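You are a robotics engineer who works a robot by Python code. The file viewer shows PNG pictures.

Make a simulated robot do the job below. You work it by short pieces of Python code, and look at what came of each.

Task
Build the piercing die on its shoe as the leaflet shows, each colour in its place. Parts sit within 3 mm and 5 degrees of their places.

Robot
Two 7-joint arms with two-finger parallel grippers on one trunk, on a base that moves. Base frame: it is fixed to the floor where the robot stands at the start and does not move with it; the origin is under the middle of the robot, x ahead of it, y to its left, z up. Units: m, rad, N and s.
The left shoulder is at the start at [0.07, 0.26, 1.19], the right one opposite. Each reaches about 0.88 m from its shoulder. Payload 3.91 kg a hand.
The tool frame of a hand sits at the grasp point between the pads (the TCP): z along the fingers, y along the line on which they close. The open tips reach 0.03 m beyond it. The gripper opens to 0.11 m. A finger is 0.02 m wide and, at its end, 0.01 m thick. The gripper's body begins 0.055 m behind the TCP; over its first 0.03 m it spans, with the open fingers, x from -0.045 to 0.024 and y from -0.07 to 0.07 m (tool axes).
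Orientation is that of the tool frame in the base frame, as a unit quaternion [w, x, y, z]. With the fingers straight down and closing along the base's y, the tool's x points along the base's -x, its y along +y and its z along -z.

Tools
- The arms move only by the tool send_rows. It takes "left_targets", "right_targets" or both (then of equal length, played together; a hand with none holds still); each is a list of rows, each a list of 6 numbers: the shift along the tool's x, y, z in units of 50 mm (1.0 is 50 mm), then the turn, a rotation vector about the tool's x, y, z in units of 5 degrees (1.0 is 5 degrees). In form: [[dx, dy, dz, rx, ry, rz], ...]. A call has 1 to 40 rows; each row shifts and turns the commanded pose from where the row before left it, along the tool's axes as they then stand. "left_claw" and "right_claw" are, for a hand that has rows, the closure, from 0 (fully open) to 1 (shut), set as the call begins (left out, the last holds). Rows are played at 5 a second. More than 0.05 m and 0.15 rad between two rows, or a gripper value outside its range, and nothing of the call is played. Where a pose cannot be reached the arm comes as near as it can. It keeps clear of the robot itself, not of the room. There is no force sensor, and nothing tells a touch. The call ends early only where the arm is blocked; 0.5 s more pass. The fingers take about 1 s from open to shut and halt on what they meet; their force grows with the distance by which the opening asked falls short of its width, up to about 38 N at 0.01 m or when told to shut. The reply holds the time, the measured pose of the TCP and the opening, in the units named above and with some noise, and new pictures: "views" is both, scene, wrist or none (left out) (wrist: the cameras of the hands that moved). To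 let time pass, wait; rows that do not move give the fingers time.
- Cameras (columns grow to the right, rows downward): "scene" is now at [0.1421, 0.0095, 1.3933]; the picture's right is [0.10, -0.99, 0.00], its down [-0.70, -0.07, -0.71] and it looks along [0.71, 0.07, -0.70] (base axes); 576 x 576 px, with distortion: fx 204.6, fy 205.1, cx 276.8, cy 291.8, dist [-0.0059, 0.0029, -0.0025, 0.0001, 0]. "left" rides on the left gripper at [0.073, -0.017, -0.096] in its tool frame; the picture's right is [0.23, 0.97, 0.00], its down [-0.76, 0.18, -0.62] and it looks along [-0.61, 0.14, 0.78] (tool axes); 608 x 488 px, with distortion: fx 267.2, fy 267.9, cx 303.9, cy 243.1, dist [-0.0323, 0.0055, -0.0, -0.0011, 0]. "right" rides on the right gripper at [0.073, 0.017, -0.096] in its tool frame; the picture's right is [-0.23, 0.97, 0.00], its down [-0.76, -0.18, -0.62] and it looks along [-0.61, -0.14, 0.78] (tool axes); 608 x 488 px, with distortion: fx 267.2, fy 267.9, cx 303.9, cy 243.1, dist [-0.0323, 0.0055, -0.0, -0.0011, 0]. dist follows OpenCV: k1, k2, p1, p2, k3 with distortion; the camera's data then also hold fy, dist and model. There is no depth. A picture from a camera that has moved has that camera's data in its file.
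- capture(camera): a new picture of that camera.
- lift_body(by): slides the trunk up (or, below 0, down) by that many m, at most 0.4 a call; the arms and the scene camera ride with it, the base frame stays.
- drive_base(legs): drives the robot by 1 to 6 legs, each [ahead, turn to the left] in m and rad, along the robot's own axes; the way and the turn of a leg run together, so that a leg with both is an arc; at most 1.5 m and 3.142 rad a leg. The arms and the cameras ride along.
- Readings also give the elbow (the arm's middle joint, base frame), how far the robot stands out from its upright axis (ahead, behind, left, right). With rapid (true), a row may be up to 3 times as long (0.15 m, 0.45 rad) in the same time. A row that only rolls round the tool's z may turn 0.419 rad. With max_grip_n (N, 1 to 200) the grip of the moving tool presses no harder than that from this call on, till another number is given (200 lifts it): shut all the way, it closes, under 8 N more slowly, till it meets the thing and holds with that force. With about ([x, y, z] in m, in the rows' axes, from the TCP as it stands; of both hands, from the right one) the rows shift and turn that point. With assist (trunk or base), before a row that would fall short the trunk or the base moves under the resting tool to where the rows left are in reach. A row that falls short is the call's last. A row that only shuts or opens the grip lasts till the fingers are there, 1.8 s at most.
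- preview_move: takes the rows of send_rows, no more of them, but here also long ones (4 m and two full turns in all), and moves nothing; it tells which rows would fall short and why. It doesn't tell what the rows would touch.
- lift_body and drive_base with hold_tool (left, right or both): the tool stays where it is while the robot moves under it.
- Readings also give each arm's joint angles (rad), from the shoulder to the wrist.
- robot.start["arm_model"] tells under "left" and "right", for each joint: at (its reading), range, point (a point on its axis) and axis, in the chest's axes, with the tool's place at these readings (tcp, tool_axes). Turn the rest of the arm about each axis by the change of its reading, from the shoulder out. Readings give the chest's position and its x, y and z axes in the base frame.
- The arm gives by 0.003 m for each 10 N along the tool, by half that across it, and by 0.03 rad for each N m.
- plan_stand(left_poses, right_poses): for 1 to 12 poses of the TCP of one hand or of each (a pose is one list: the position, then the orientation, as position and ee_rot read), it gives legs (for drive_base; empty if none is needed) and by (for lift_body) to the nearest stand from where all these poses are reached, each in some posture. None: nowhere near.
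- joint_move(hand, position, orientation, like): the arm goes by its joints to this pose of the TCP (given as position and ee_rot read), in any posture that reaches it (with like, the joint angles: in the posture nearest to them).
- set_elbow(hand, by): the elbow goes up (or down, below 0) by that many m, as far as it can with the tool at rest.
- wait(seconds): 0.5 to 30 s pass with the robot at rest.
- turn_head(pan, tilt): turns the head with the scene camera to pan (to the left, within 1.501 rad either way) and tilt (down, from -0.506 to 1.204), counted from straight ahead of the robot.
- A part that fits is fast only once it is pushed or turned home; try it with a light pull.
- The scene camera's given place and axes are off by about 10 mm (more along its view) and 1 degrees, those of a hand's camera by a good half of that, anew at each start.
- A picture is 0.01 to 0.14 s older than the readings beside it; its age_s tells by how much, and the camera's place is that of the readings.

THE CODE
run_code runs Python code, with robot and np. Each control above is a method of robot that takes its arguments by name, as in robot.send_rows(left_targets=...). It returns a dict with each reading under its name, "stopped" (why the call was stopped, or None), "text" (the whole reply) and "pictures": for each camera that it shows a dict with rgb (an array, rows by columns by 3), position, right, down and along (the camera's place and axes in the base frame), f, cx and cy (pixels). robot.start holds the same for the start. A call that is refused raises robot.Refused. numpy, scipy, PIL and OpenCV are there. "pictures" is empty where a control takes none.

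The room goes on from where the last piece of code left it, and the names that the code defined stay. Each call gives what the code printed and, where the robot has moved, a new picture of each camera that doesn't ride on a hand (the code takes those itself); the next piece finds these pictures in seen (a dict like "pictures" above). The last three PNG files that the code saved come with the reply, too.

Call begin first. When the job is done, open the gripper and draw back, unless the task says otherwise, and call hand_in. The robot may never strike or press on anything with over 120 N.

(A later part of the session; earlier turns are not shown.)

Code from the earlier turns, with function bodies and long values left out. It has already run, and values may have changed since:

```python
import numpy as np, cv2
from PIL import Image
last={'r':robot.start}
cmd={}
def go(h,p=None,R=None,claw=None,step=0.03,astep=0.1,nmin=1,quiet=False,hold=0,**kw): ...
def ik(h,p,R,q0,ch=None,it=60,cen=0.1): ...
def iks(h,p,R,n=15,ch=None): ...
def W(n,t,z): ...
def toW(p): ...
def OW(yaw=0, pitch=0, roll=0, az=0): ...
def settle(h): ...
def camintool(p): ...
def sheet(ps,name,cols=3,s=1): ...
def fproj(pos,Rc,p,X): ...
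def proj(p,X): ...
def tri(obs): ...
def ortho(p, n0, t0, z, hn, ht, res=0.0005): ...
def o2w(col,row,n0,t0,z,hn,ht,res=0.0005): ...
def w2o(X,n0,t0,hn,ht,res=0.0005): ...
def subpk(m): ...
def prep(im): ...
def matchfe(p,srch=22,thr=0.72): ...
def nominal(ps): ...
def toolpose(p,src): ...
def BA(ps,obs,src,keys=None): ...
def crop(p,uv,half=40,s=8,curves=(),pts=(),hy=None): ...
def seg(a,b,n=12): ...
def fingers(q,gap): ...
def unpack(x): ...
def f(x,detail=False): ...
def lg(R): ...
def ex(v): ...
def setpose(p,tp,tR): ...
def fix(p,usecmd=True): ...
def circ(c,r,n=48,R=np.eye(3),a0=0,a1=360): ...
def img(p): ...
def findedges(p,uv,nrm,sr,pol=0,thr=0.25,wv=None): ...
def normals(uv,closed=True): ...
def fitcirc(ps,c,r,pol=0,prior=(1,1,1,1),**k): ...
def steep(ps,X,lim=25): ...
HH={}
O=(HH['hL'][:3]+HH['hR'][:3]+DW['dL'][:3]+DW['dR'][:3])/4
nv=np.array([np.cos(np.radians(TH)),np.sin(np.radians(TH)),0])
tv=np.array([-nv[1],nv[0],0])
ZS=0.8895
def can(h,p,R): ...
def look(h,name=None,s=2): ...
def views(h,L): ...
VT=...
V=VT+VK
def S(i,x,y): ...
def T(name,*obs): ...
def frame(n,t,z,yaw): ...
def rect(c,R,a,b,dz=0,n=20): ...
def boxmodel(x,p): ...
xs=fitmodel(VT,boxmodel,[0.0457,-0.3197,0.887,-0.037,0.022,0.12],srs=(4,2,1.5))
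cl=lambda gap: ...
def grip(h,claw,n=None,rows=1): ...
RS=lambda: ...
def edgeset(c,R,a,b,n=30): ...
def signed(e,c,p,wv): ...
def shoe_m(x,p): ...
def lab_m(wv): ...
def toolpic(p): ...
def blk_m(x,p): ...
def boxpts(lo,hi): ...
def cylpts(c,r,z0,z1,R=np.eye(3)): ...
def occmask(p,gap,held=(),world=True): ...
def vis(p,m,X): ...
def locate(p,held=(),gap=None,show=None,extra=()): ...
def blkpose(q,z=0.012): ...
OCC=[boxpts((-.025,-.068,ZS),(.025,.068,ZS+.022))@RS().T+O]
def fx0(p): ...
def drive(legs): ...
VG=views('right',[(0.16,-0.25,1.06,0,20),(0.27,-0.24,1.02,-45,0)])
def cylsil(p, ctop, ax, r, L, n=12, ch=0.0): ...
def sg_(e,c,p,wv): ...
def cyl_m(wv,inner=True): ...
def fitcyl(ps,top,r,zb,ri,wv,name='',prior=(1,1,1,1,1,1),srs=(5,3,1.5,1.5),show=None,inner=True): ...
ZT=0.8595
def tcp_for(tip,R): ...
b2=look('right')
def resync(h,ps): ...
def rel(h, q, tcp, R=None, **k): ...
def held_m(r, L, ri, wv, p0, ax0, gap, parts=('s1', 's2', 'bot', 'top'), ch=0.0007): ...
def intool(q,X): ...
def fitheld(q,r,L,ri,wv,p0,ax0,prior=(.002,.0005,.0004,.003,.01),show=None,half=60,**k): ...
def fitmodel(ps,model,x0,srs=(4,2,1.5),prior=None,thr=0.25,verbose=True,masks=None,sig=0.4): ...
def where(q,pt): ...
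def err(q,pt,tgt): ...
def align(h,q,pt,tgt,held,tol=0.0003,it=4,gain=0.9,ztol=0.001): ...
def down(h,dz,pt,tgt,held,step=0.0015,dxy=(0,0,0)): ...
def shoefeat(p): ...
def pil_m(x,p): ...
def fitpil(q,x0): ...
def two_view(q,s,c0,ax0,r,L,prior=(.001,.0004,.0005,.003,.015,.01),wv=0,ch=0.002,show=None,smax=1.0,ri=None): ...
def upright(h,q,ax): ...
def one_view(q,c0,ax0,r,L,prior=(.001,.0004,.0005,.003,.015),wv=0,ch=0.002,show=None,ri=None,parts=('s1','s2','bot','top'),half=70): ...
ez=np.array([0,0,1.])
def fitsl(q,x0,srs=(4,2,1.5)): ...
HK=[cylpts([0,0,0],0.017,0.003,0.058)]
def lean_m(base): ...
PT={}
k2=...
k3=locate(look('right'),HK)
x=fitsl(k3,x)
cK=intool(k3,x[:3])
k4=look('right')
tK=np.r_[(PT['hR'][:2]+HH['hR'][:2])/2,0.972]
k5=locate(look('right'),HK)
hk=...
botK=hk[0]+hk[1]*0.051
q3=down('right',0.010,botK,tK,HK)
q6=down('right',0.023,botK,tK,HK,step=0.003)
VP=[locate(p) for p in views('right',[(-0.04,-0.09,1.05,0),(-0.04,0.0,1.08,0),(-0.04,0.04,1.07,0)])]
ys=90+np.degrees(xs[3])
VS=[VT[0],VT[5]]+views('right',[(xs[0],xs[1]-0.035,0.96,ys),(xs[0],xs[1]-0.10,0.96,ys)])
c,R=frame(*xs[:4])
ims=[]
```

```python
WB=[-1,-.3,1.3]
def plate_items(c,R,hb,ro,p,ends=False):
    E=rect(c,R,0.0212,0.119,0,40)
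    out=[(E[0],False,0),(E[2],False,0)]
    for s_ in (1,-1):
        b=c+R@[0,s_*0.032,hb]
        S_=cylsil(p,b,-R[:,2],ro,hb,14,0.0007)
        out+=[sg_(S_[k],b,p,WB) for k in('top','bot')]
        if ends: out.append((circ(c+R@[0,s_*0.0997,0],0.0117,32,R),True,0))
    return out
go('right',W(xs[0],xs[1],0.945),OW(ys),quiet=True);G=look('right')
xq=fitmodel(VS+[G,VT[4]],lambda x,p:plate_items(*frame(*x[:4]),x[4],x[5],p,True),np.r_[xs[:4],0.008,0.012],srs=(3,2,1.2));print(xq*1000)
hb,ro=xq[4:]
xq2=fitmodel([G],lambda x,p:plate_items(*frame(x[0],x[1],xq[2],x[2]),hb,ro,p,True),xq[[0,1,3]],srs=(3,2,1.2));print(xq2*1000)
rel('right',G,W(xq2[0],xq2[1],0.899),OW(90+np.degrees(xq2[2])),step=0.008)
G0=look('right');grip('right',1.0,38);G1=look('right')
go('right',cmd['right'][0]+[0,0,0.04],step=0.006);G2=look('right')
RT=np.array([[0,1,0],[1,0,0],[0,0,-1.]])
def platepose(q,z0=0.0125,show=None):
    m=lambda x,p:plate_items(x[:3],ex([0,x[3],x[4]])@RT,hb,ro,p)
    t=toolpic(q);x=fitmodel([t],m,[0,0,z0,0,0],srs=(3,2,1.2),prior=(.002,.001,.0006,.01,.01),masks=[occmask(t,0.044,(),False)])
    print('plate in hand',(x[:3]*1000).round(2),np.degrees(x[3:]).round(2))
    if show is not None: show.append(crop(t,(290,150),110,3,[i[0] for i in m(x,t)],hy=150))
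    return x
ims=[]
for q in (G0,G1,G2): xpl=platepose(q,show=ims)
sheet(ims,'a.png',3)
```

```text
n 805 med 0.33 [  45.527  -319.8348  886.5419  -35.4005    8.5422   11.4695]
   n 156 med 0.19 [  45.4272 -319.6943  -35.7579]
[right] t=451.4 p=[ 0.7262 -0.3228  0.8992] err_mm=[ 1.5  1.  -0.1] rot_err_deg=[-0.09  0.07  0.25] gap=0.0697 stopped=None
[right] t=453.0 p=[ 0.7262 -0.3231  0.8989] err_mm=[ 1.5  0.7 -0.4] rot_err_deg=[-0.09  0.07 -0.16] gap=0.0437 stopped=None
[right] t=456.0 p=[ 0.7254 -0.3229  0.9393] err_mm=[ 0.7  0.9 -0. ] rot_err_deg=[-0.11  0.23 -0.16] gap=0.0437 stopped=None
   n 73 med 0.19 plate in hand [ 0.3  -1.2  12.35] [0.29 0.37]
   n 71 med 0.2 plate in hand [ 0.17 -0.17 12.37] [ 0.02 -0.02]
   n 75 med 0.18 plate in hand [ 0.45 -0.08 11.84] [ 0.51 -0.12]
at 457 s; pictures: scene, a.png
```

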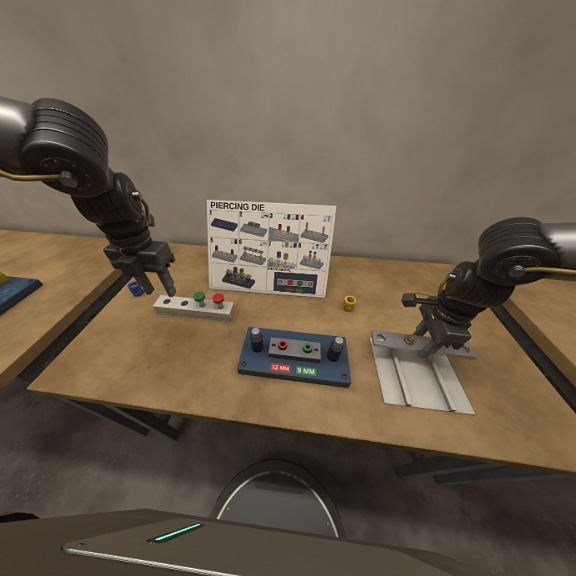

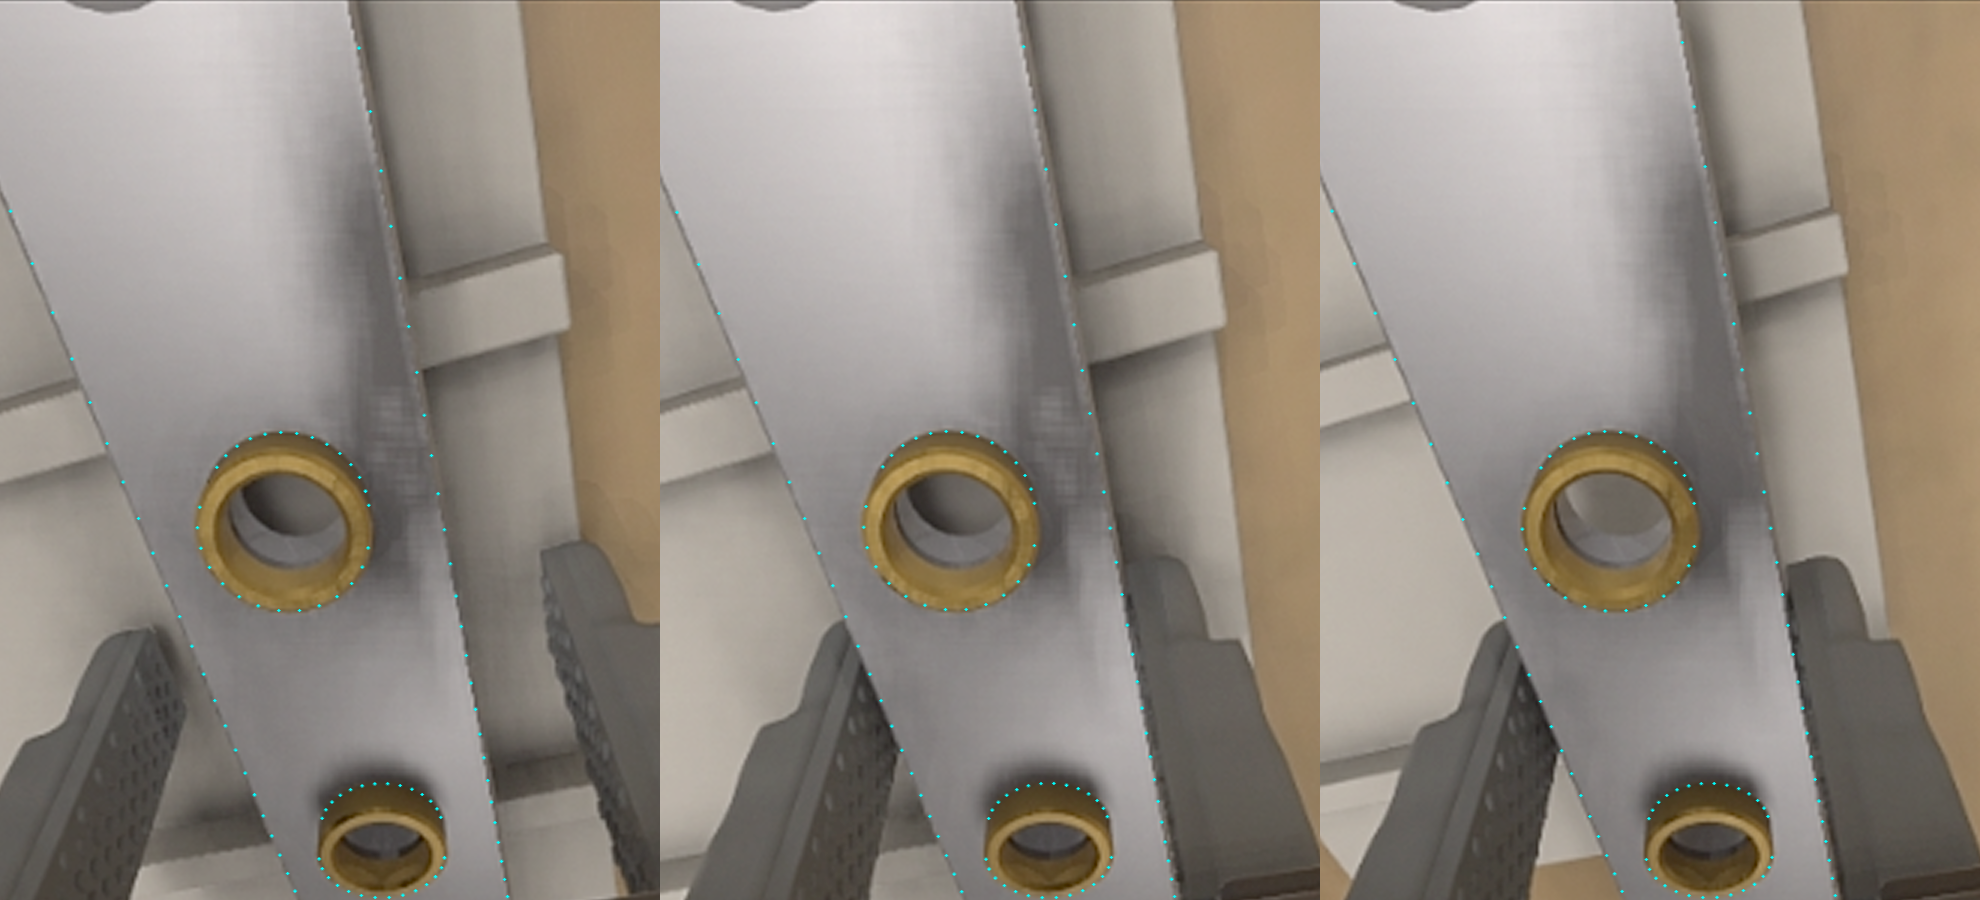

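```python
go('right',cmd['right'][0]+[0,0,0.10],step=0.015,quiet=True)
go('right',W(0.0,-0.15,1.04),OW(90),step=0.02,quiet=True)
go('right',W(0.0,0.0,1.04),OW(90),step=0.02,quiet=True)
go('right',W(0.0,0.0,1.005),step=0.008,quiet=True)
HS=[boxpts((-.12,-.023,.003),(.12,.023,.027))]
G3=locate(look('right'),HS,show='a.png');xpl=platepose(G3)
def plate_holes(q,x):
    R=ex([0,x[3],x[4]]);return [where(q,x[:3]+R@[s_*0.0997,0,0.0125]) for s_ in (1,-1)]
for a in plate_holes(G3,xpl): print(toW(a)*1000)
Rl=OW(90,35,0,-90);pl_=W(0.0,0.235,1.02)
go('left',W(0.0,0.3,1.07),OW(90),quiet=True)
if can('left',pl_,Rl): go('left',pl_,Rl,claw=0)
s1=look('left','b.png')
```

```text
locate n 11 med 0.14 shift [0.35 0.11 0.08] TCP in W [  -0.15   -0.48 1005.83] rot vs cmd [ 0.07 -0.05  0.18]
   n 80 med 0.24 plate in hand [ 0.31 -0.2  12.28] [ 0.06 -0.03]
[ -0.6936  99.5634 981.242 ]
[  0.0483 -99.8348 980.8528]
[left] t=470.8 p=[0.5118 0.1953 1.0156] err_mm=[-0.6  4.  -4.4] rot_err_deg=[-0.23 -0.04 -0.16] gap=0.1097 stopped=None
at 471 s; pictures: scene, a.png, b.png
```

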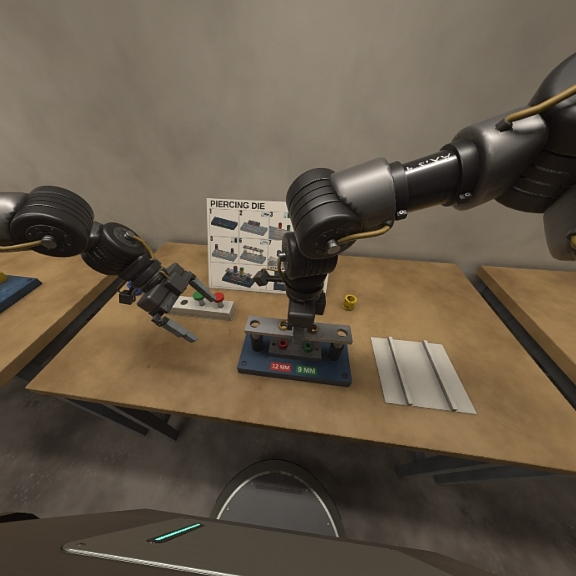

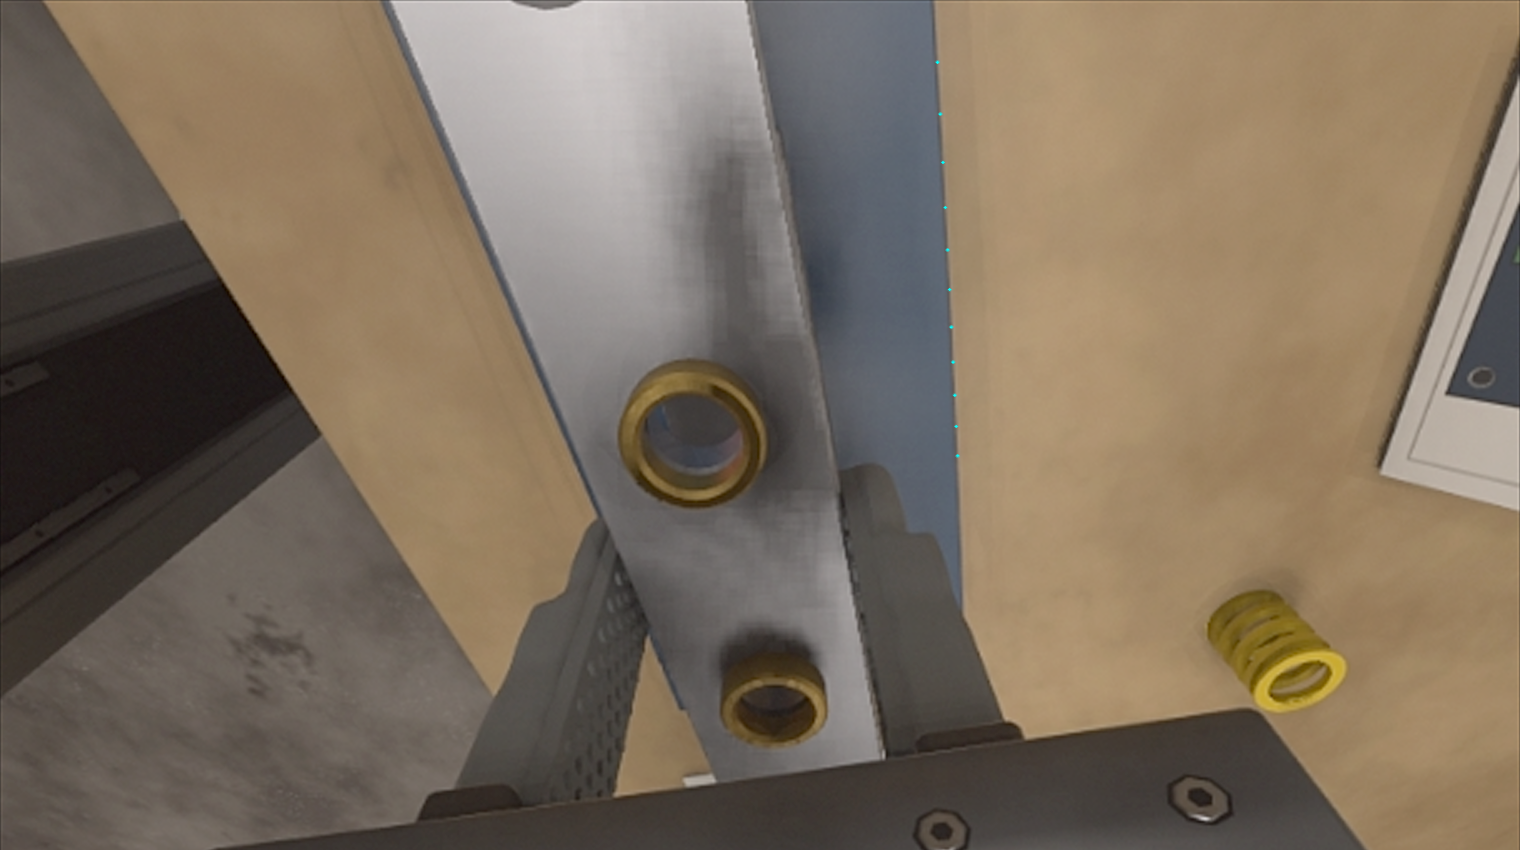

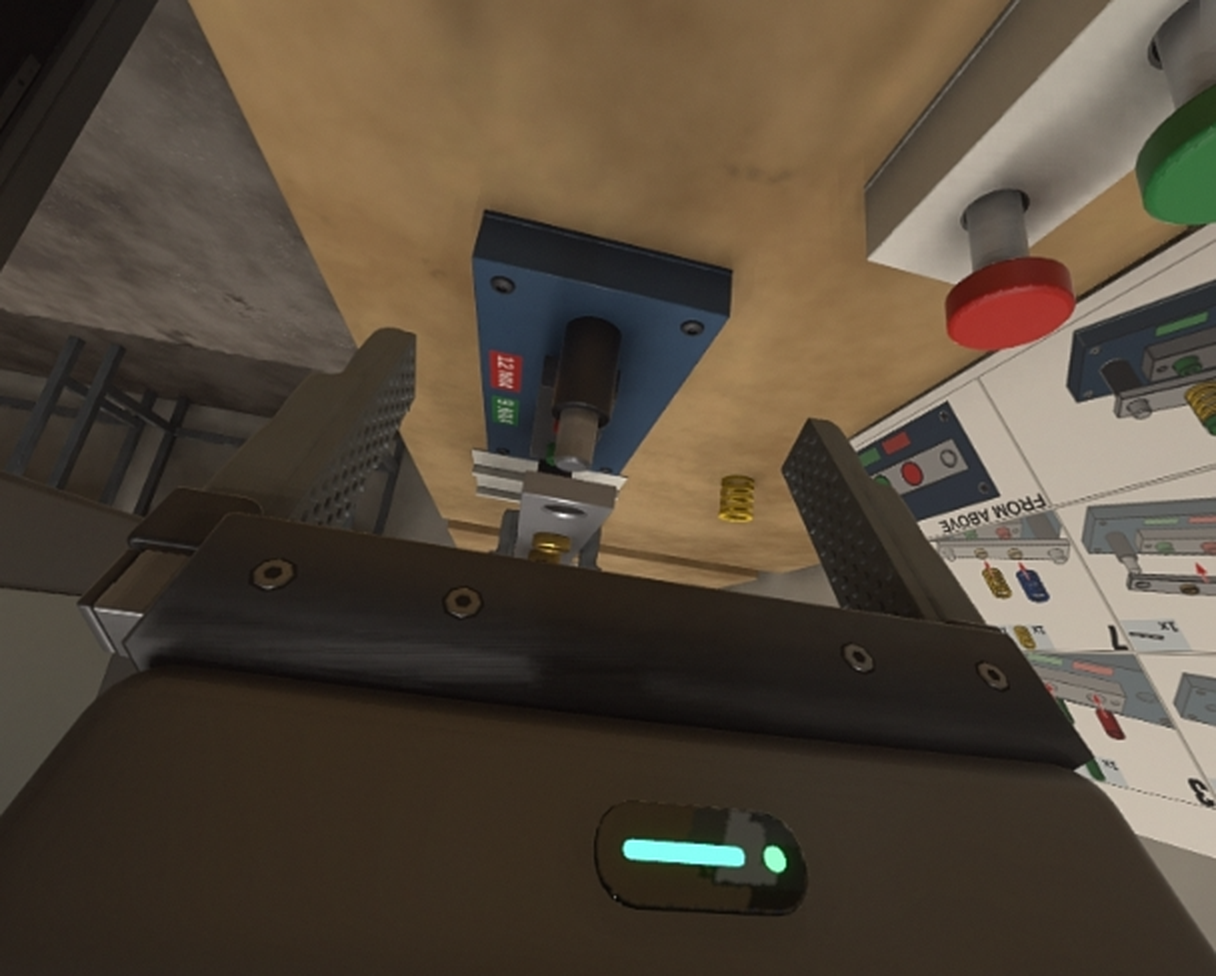

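```python
go('right',cmd['right'][0]+[0,0,-0.0095]+0.0002*nv,ex([0,0,np.radians(-0.15)])@cmd['right'][1],step=0.002,quiet=True)
def pstat(show=None):
    q=locate(look('right'),HS);x=platepose(q,show=show);hs=plate_holes(q,x)
    print('   holes',[(toW(a)*1000).round(2) for a in hs],'lag z',round((q['T'][0][2]-cmd['right'][0][2])*1000,2));return q,x,hs
G4,x,hs=pstat()
s2=locate(look('left'),gap=0.11)
top=hs[0]+[0,0,0.0125]
xx=fitcirc([s2],top,0.0117,0,prior=(.002,.0005,.002,.0002),srs=(2,1.5))
ims=[crop(s2,proj(s2,top-[0,0,0.02]),45,8,[circ(top,0.0117),circ(PT['hL']-[0,0,0.002],0.00975)])]
go('right',cmd['right'][0]+[0,0,-0.007],step=0.001,quiet=True)
G5,x,hs=pstat();s3=locate(look('left'),gap=0.11)
ims+=[crop(s3,proj(s3,top-[0,0,0.02]),45,8,[circ(hs[0]+[0,0,0.0125],0.0117)])]
sheet(ims,'a.png',2)
```

```text
locate n 11 med 0.15 shift [0.35 0.11 0.08] TCP in W [  0.44   0.13 995.32] rot vs cmd [-0.03 -0.07 -0.06]
   n 76 med 0.14 plate in hand [ 0.27 -0.14 12.34] [ 0.07 -0.09]
   holes [array([  0.54, 100.1 , 970.52]), array([  0.11, -99.3 , 970.44])] lag z -0.18
  locate n 194 med 0.2 shift [-0.06 -0.44  0.35] TCP in W [   1.22  239.55 1015.93] rot vs cmd [-0.19 -0.06 -0.21]
   n 23 med 0.09 circle [  0.88  99.98 983.37] dia 23.36
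  locate n 10 med 0.1 shift [0.13 0.04 0.03] TCP in W [  0.84   0.54 988.12] rot vs cmd [-0.02 -0.03 -0.06]
   n 76 med 0.13 plate in hand [ 0.27 -0.15 12.36] [ 0.12 -0.07]
   holes [array([  0.95, 100.53, 963.41]), array([  0.45, -98.87, 963.11])] lag z -0.38
  locate n 203 med 0.2 shift [-0.08 -0.44  0.35] TCP in W [   1.2   239.55 1015.98] rot vs cmd [-0.2  -0.06 -0.22]
at 477 s; pictures: scene, a.png
```

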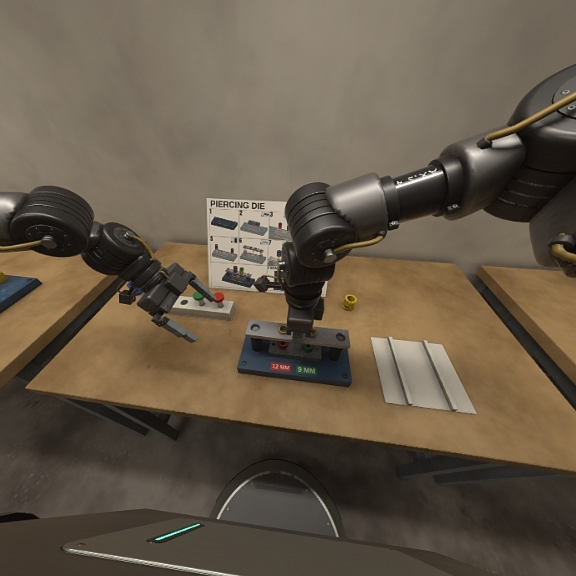

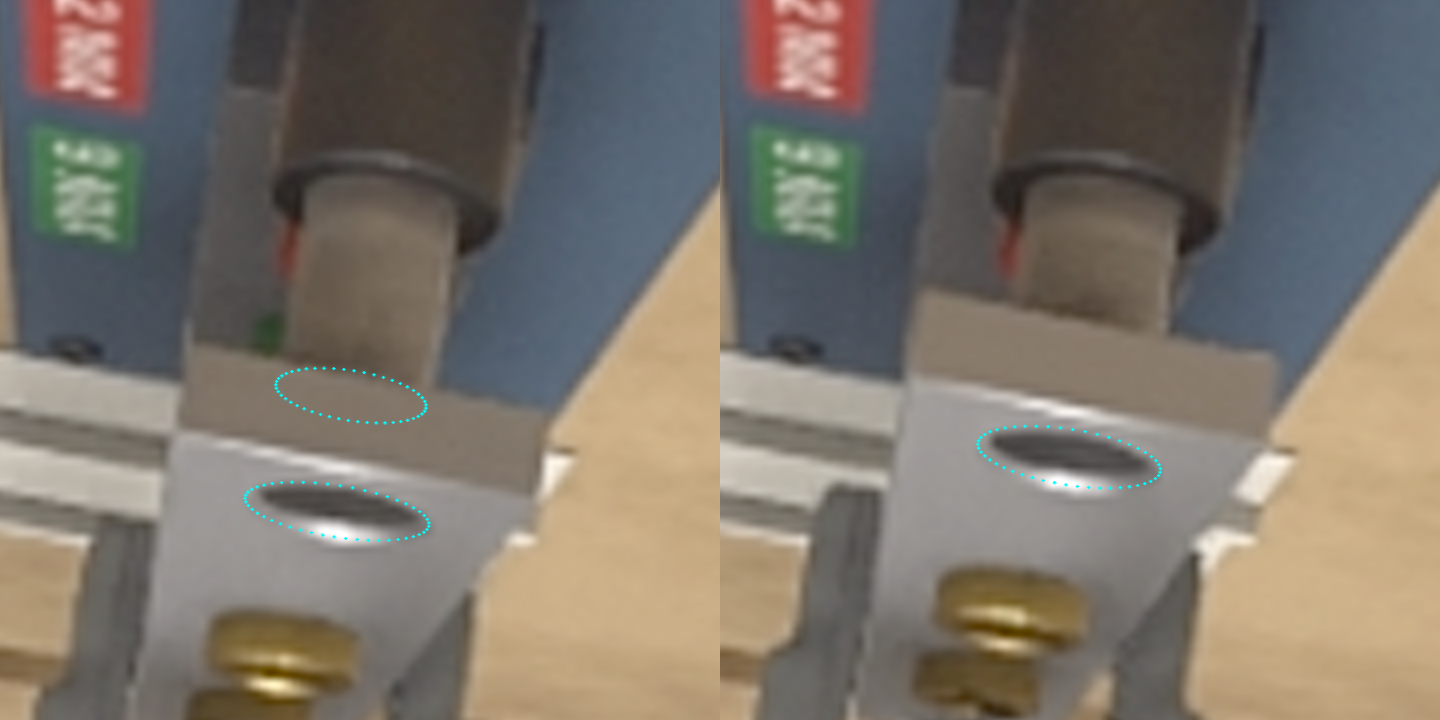

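```python
go('right',cmd['right'][0]+[0,0,-0.011]-0.0005*nv-0.0004*tv,step=0.0015,quiet=True)
G6,x,hs=pstat()
if abs(x[3])<0.01 and hs[0][2]<0.955:
    go('right',cmd['right'][0]+[0,0,-0.010],step=0.0015,quiet=True);G7,x,hs=pstat()
    go('right',cmd['right'][0]+[0,0,-(hs[0][2]+hs[1][2])/2+0.9395-0.002],step=0.001,quiet=True);G8,x,hs=pstat()
s4=locate(look('left'),gap=0.11)
Image.fromarray(crop(s4,proj(s4,np.r_[HH['hL'][:2],0.94]),60,8,[circ(hs[0]+[0,0,0.0125],0.0117)])).save('a.png')
```

```text
locate n 22 med 0.08 shift [ 0.6   0.19 -0.14] TCP in W [  0.67  -0.5  977.13] rot vs cmd [ 0.05  0.   -0.03]
   n 76 med 0.17 plate in hand [ 0.28 -0.16 12.35] [ 0.07 -0.06]
   holes [array([  0.72,  99.52, 952.48]), array([  0.3 , -99.88, 952.08])] lag z -0.37
  locate n 26 med 0.15 shift [0.43 0.14 0.02] TCP in W [ -0.44   0.13 967.42] rot vs cmd [ 0.01 -0.12 -0.04]
   n 76 med 0.16 plate in hand [ 0.3  -0.18 12.33] [ 0.07 -0.04]
   holes [array([ -0.31, 100.13, 942.66]), array([ -0.85, -99.26, 942.54])] lag z -0.08
  locate n 25 med 0.38 shift [-0.09 -0.03  0.76] TCP in W [ -0.29  -0.5  965.26] rot vs cmd [ 0.   -0.02 -0.02]
   n 77 med 0.18 plate in hand [ 0.28 -0.17 12.33] [ 0.02 -0.04]
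   holes [array([ -0.22,  99.47, 940.46]), array([ -0.67, -99.92, 940.4 ])] lag z 2.86
  locate n 203 med 0.23 shift [-0.17 -0.31  0.38] TCP in W [   0.96  239.71 1015.88] rot vs cmd [-0.21 -0.07 -0.21]
at 484 s; pictures: scene, a.png
```

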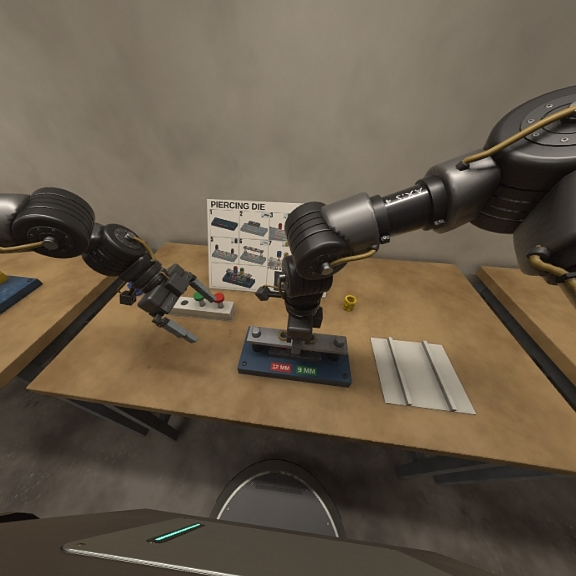

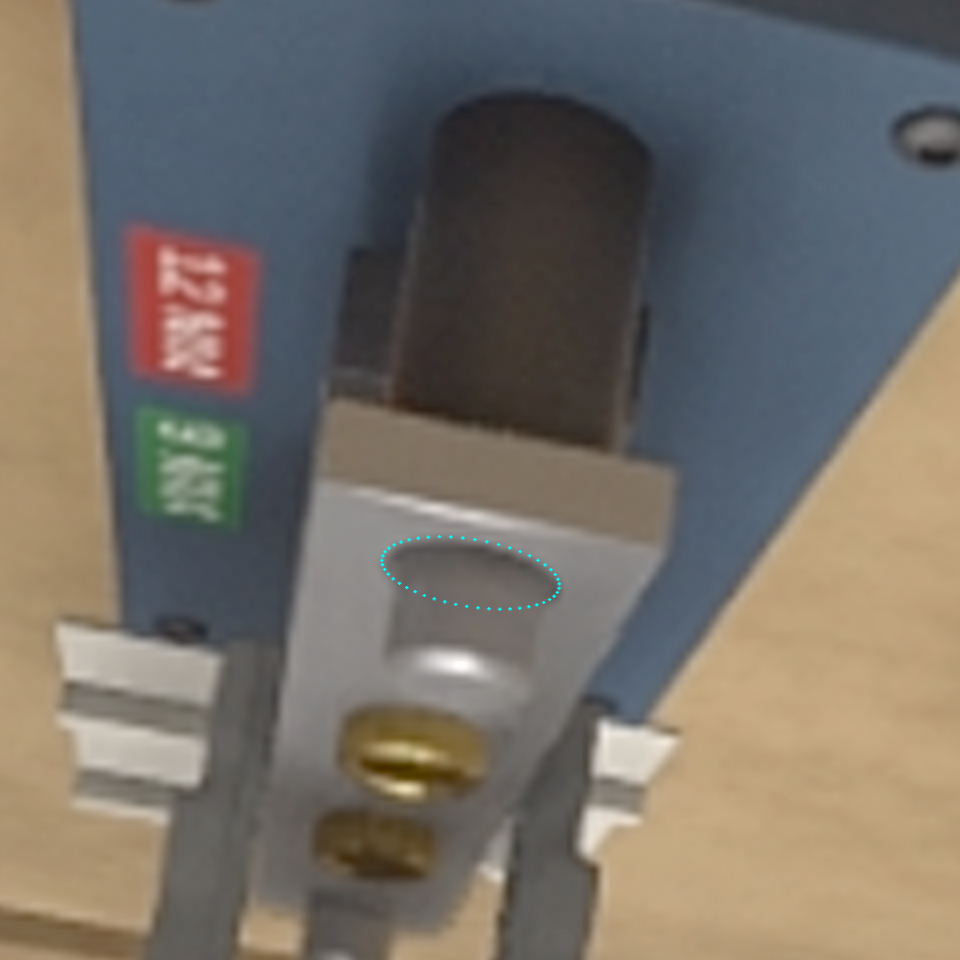

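```python
go('right',cmd['right'][0]+[0,0,0.002],quiet=True)
grip('right',cl(0.075))
go('right',cmd['right'][0]+[0,0,0.08],step=0.012,quiet=True)
go('left',W(0.02,0.33,1.08),OW(90),quiet=True);go('left',W(0.05,0.4,1.07),OW(0),quiet=True)
OCC.append(boxpts((-.023,-.121,0.939),(.023,.121,0.963))@RS().T+O)
grip('right',0)
VQ=[locate(p) for p in views('right',[(0.0,-0.02,1.05,90),(0.0,-0.02,1.05,45),(-0.04,0.0,1.05,0),(0.02,-0.02,1.04,0)])]
xq3=fitmodel(VQ,lambda x,p:plate_items(*frame(*x[:4]),x[4],x[5],p),[0,0,0.953,0,hb,ro],srs=(3,2,1.2));print(xq3*1000)
c,R=frame(*xq3[:4]);BU={'red':c+R@[0,0.032,0],'green':c+R@[0,-0.032,0]};ZP=xq3[2]
sheet([crop(p,proj(p,c),150,3,[i[0] for i in plate_items(c,R,xq3[4],xq3[5],p)],hy=90) for p in VQ],'a.png',2)
go('right',W(0.05,-0.17,1.06),OW(-30),quiet=True)
VY=views('right',[(0.12,-0.17,1.02,-30),(0.19,-0.15,1.0,-90)])
VU=views('left',[(0.10,0.52,1.0,0,10),(0.15,0.56,0.99,45,15,0,30)])
sheet(VY+VU,'b.png',2,1.3)
```

```text
[right] t=484.6 p=[ 0.5848 -0.0333  0.9647] err_mm=[ 0.9 -0.3  0.3] rot_err_deg=[ 0.07  0.09 -0.02] gap=0.0742 stopped=None
[right] t=493.3 p=[ 0.5845 -0.0333  1.0446] err_mm=[ 0.6 -0.3  0.2] rot_err_deg=[ 0.07  0.09 -0.02] gap=0.1096 stopped=None
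  locate n 139 med 0.11 shift [ 0.14 -0.31 -0.17] TCP in W [  -0.47  -20.66 1050.18] rot vs cmd [ 0.02  0.02 -0.13]
  locate n 25 med 0.12 shift [-0.23  0.31 -0.18] TCP in W [  -0.27  -19.86 1050.47] rot vs cmd [-0.04  0.12  0.13]
  locate n 121 med 0.09 shift [-0.39 -0.22  0.11] TCP in W [ -40.78   -0.61 1049.89] rot vs cmd [ 0.02 -0.03  0.13]
  locate n 58 med 0.15 shift [ 0.25 -0.27  0.21] TCP in W [  19.63  -20.13 1040.66] rot vs cmd [ 0.03 -0.05  0.14]
   n 492 med 0.24 [ -0.1716  -0.9649 953.7498  -3.3306   8.366   11.5081]
at 513 s; pictures: scene, a.png, b.png
```

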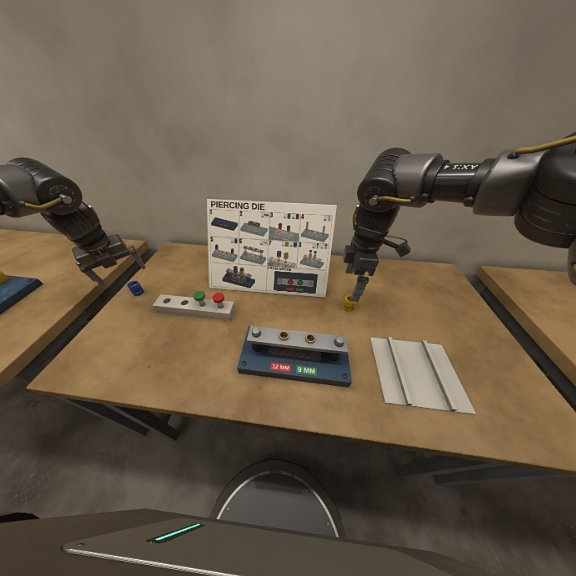

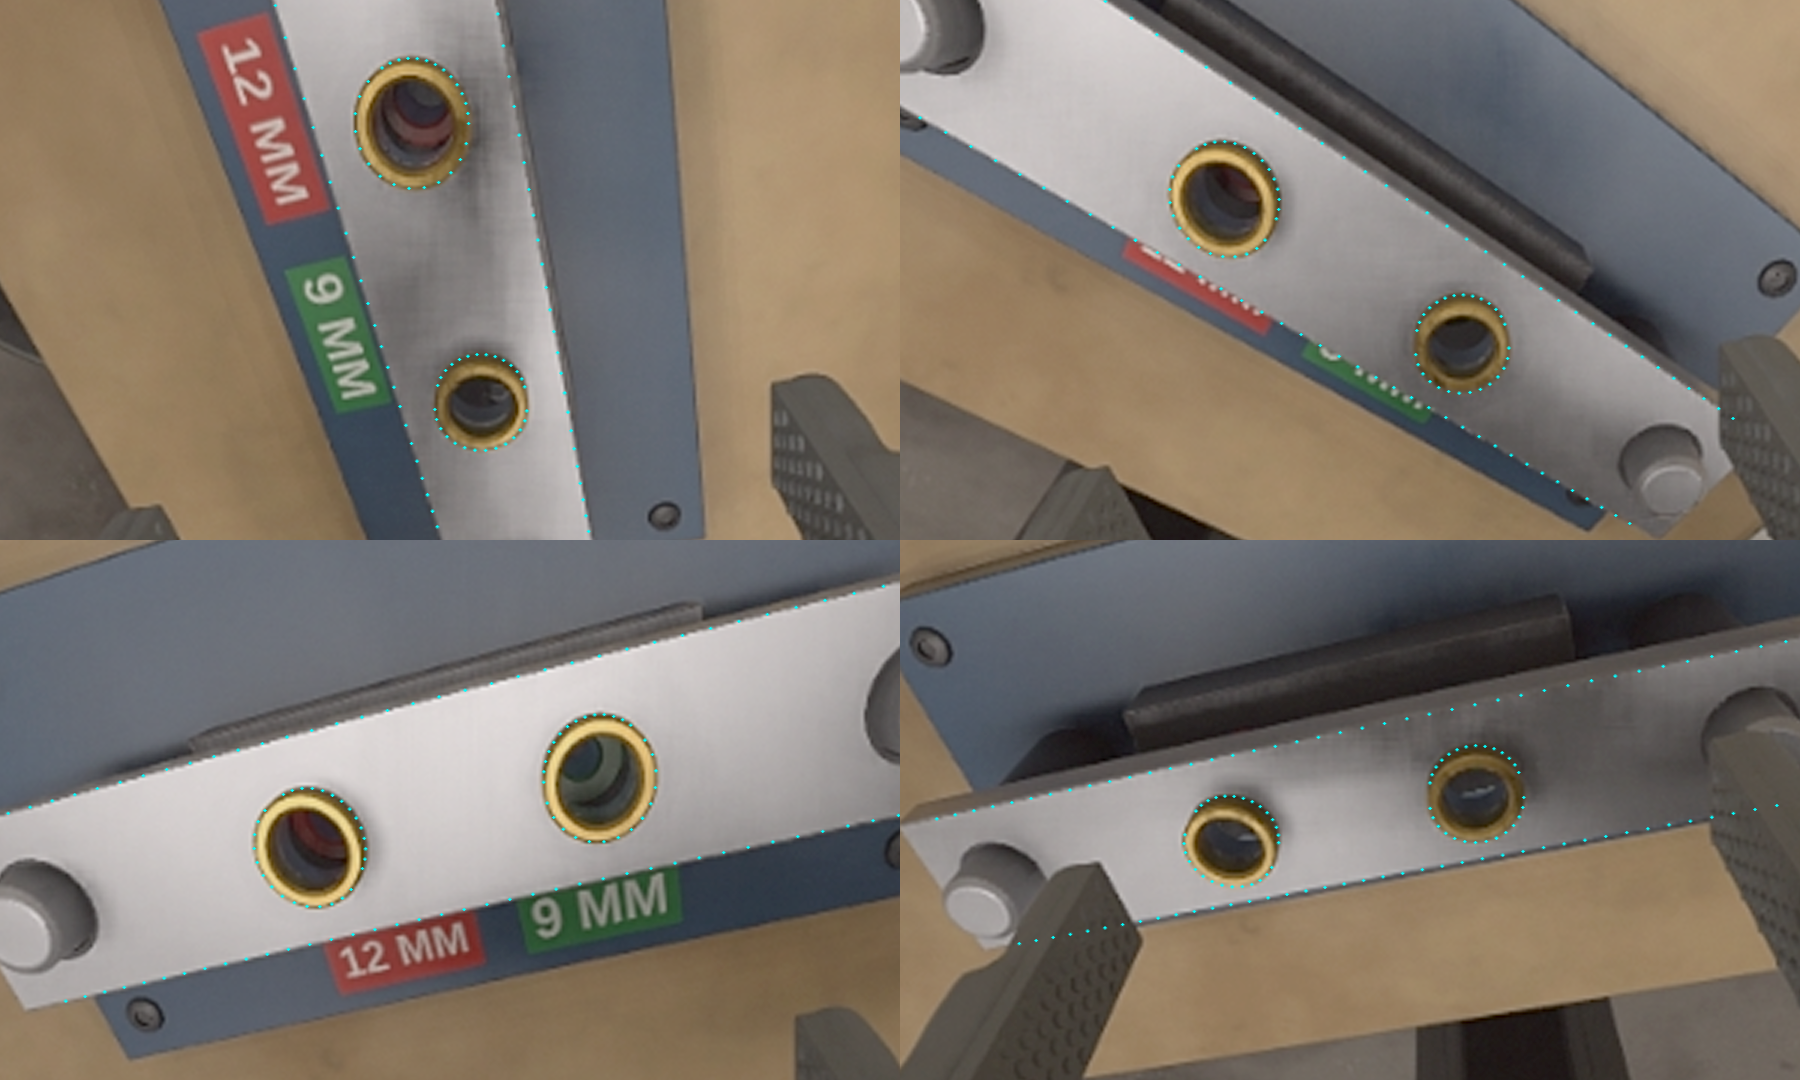

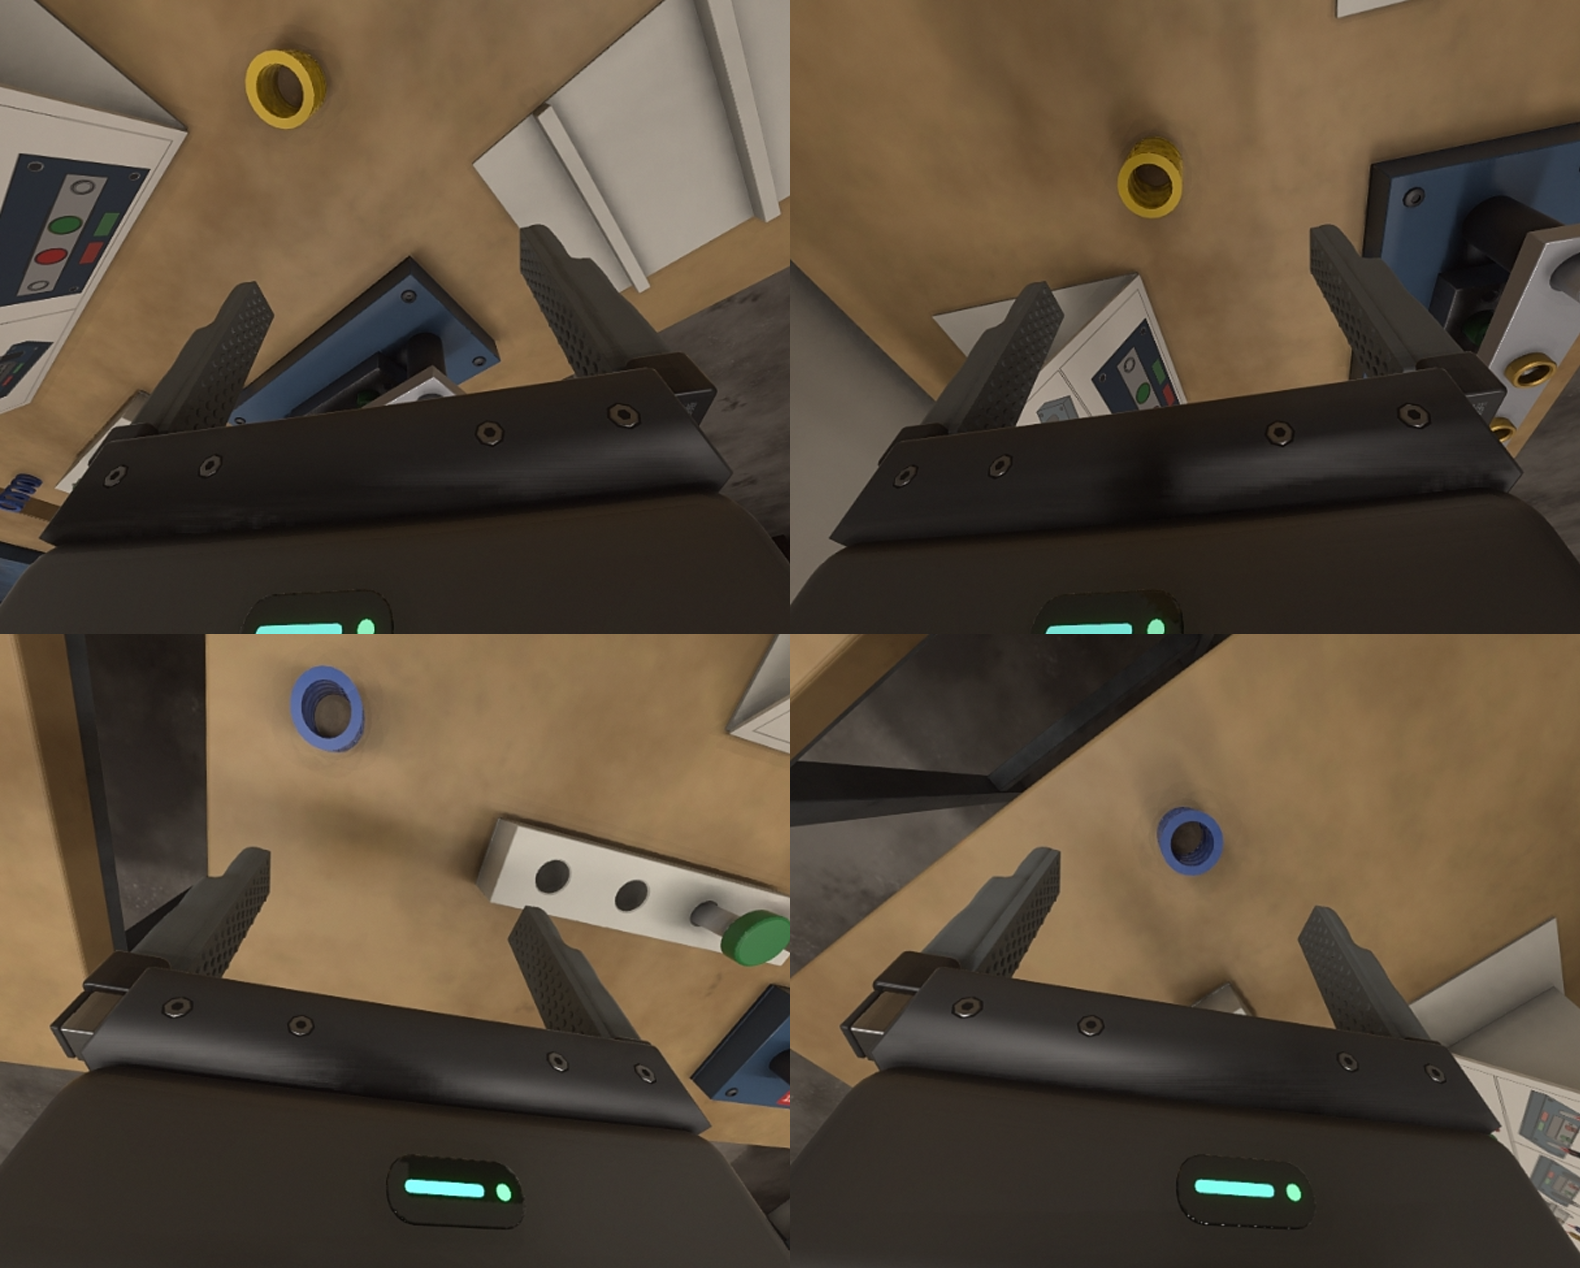

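```python
def ring_m(x,p): return [(circ(x[:3],x[3],40),True,0),(circ(x[:3],x[4],40),True,0)]
SP={};ims=[]
Xy,e=tri([(VY[0],np.array([281,89])/1.3),(VY[1],np.array([1150-790,185])/1.3)]);print(toW(Xy),e)
Xu,e=tri([(VU[0],np.array([327,709-634])/1.3),(VU[1],np.array([1192-790,843-634])/1.3)]);print(toW(Xu),e)
for k,ps,X_ in (('yellow',VY+VG+[b2],Xy),('blue',VU+[V[8]],Xu)):
    SP[k]=fitmodel(ps,ring_m,np.r_[X_[:2],0.905,0.018,0.0125],srs=(3,2,1.5,1.2));print(k,toW(SP[k][:3])*1000,SP[k][3:]*2000)
    ims+=[crop(p,proj(p,SP[k][:3]-[0,0,0.02]),50,4,[i[0] for i in ring_m(SP[k],p)]+[circ(np.r_[SP[k][:2],ZT],SP[k][3])]) for p in ps]
sheet(ims,'a.png',4)
for z in (0.91,0.96):
  for pit in (0,8,15):
    q_,e=ik('left',np.r_[SP['blue'][:2],z],OW(30,pit,0,30),last['r']['left_joint angles']);print(z,pit,q_.round(2),e)
    can('left',np.r_[SP['blue'][:2],z],OW(30,pit,0,30))
```

```text
[ 0.2007 -0.1714  0.9118] [array([-0.1,  0.5]), array([-0.3, -0.4])]
[0.1751 0.5734 0.9002] [array([-0.2,  0.7]), array([ 0.5, -0.3])]
   n 337 med 0.28 yellow [ 202.0449 -167.909   902.5609] [35.5825 24.4957]
   n 171 med 0.17 blue [175.1913 573.7625 900.886 ] [35.8703 24.784 ]
0.91 0 [ 1.69  0.56 -2.45  0.56 -1.16  0.73 -0.97] 1.3588960386543793e-09
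0.91 8 [ 1.71  0.75 -2.08  0.86 -1.2   0.26 -0.92] 7.529898907871222e-16
0.91 15 [ 1.68  0.87 -1.94  1.07 -1.16  0.03 -0.84] 2.5438405243138006e-16
0.96 0 [ 1.8   0.55 -2.53  0.6  -1.2   0.79 -0.97] 7.481278131780843e-10
0.96 8 [ 1.84  0.74 -2.18  0.89 -1.24  0.33 -0.9 ] 4.710277376051325e-16
0.96 15 [ 1.83  0.86 -2.05  1.1  -1.2   0.1  -0.82] 2.618455766672135e-16
at 513 s; pictures: scene, a.png
```

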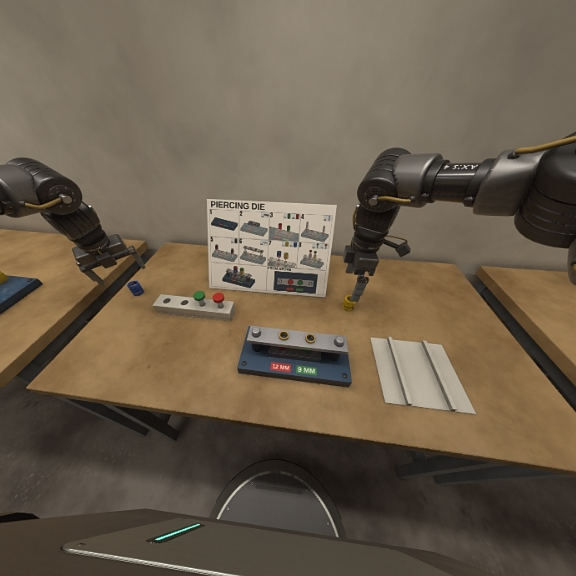

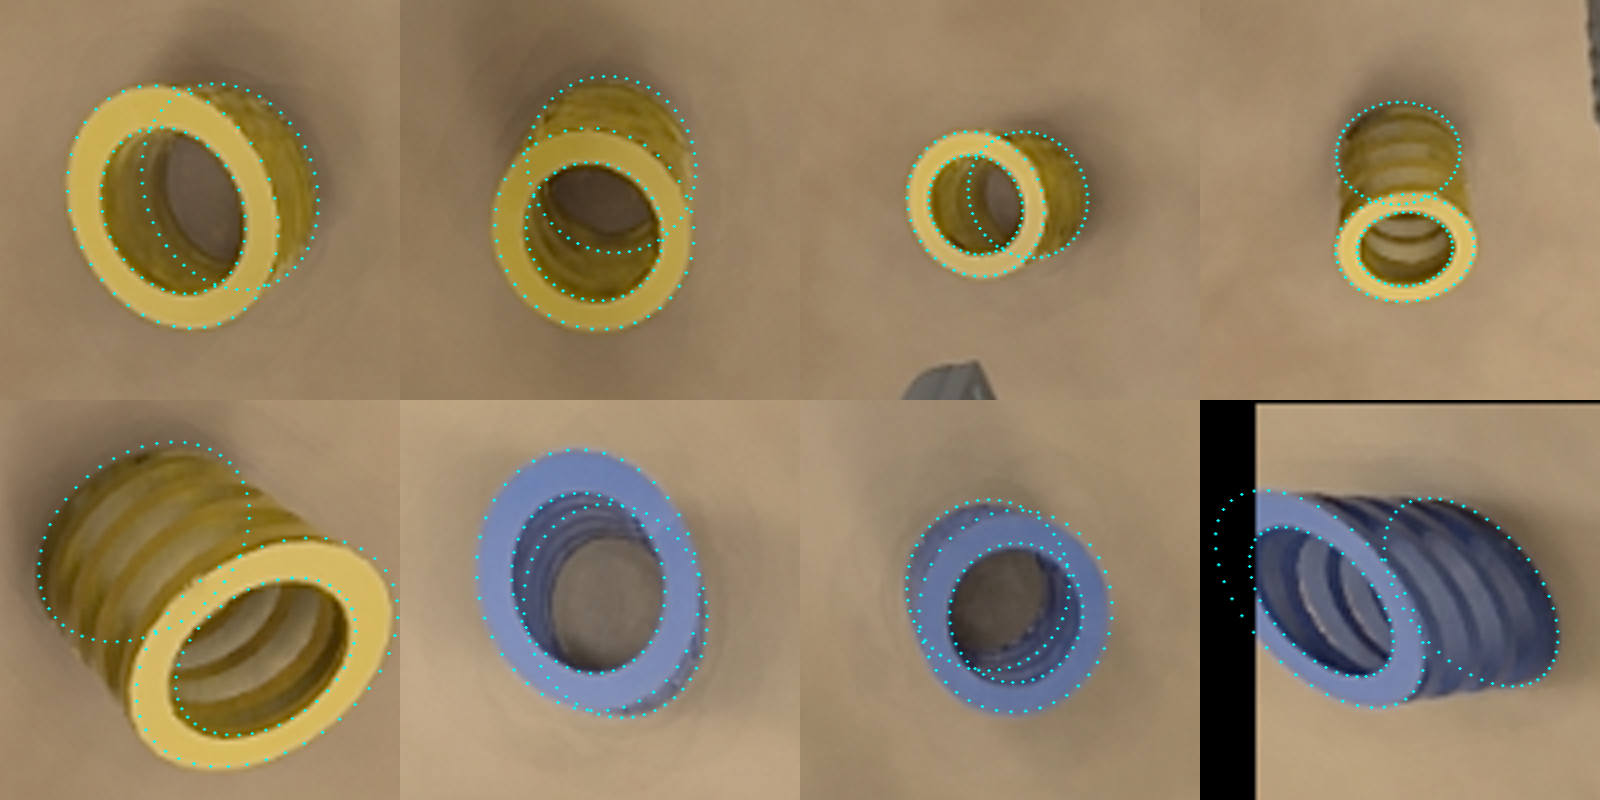

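```python
ZSP=0.9015
def fitring(q,x0,z=ZSP):
    x=fitmodel([q],ring_m,np.r_[x0[:2],z,0.0179,0.0123],srs=(4,2,1.5,1.2),prior=(.003,.003,1e-5,.0003,.0003));print('ring',(toW(x[:3])*1000).round(2),(x[3:]*2000).round(2));return x
SG={}
for hh,k,R in (('left','blue',OW(30)),('right','yellow',OW(-90))):
    grip(hh,cl(0.062))
    go(hh,np.r_[SP[k][:2],0.955],R,step=0.012);q=look(hh);x=fitring(q,SP[k])
    rel(hh,q,np.r_[x[:2],0.9105],R,step=0.008);q0=look(hh);x=fitring(q0,x);c=intool(q0,x[:3]);print(c*1000)
    SG[k]=dict(c=c,q0=q0,q=q,x=x)
sheet([crop(SG[k][j],(304,200),90,3,[i[0] for i in ring_m(SG[k]['x'],0)]) for k in SG for j in ('q','q0')],'a.png',4,0.85)
```

```text
[left] t=514.4 p=[0.558  0.5473 0.9853] err_mm=[ 1.7  0.7 -4.7] rot_err_deg=[-0.29  0.12 -0.15] gap=0.0618 stopped=None
[left] t=515.9 p=[0.5758 0.5678 0.9504] err_mm=[-0.3  0.4 -4.6] rot_err_deg=[-0.15  0.06 -0.09] gap=0.0618 stopped=None
   n 77 med 0.11 ring [175.61 573.3  901.5 ] [35.69 24.55]
[left] t=518.6 p=[0.5758 0.5682 0.9108] err_mm=[ 0.7  2.2 -3.9] rot_err_deg=[-0.09  0.21  0.06] gap=0.0618 stopped=None
   n 71 med 0.1 ring [175.74 572.74 901.5 ] [35.67 24.79]
[-1.0214  1.5802  9.1599]
[right] t=520.1 p=[ 0.8105 -0.1167  0.9998] err_mm=[-0.2  0.8 -0.2] rot_err_deg=[-0.07 -0.09  0.08] gap=0.0619 stopped=None
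[right] t=521.6 p=[ 0.8282 -0.1317  0.9547] err_mm=[ 0.6 -0.8 -0.3] rot_err_deg=[-0.07 -0.09  0.08] gap=0.0619 stopped=None
   n 80 med 0.11 ring [ 202.67 -167.02  901.5 ] [35.75 24.68]
[right] t=523.6 p=[ 0.8276 -0.1302  0.9116] err_mm=[-0.3 -1.   1.4] rot_err_deg=[-0.07 -0.09  0.08] gap=0.0619 stopped=None
   n 76 med 0.16 ring [ 202.51 -167.07  901.5 ] [35.52 24.57]
[ 0.4001 -0.1507  9.341 ]
at 524 s; pictures: scene, a.png
```

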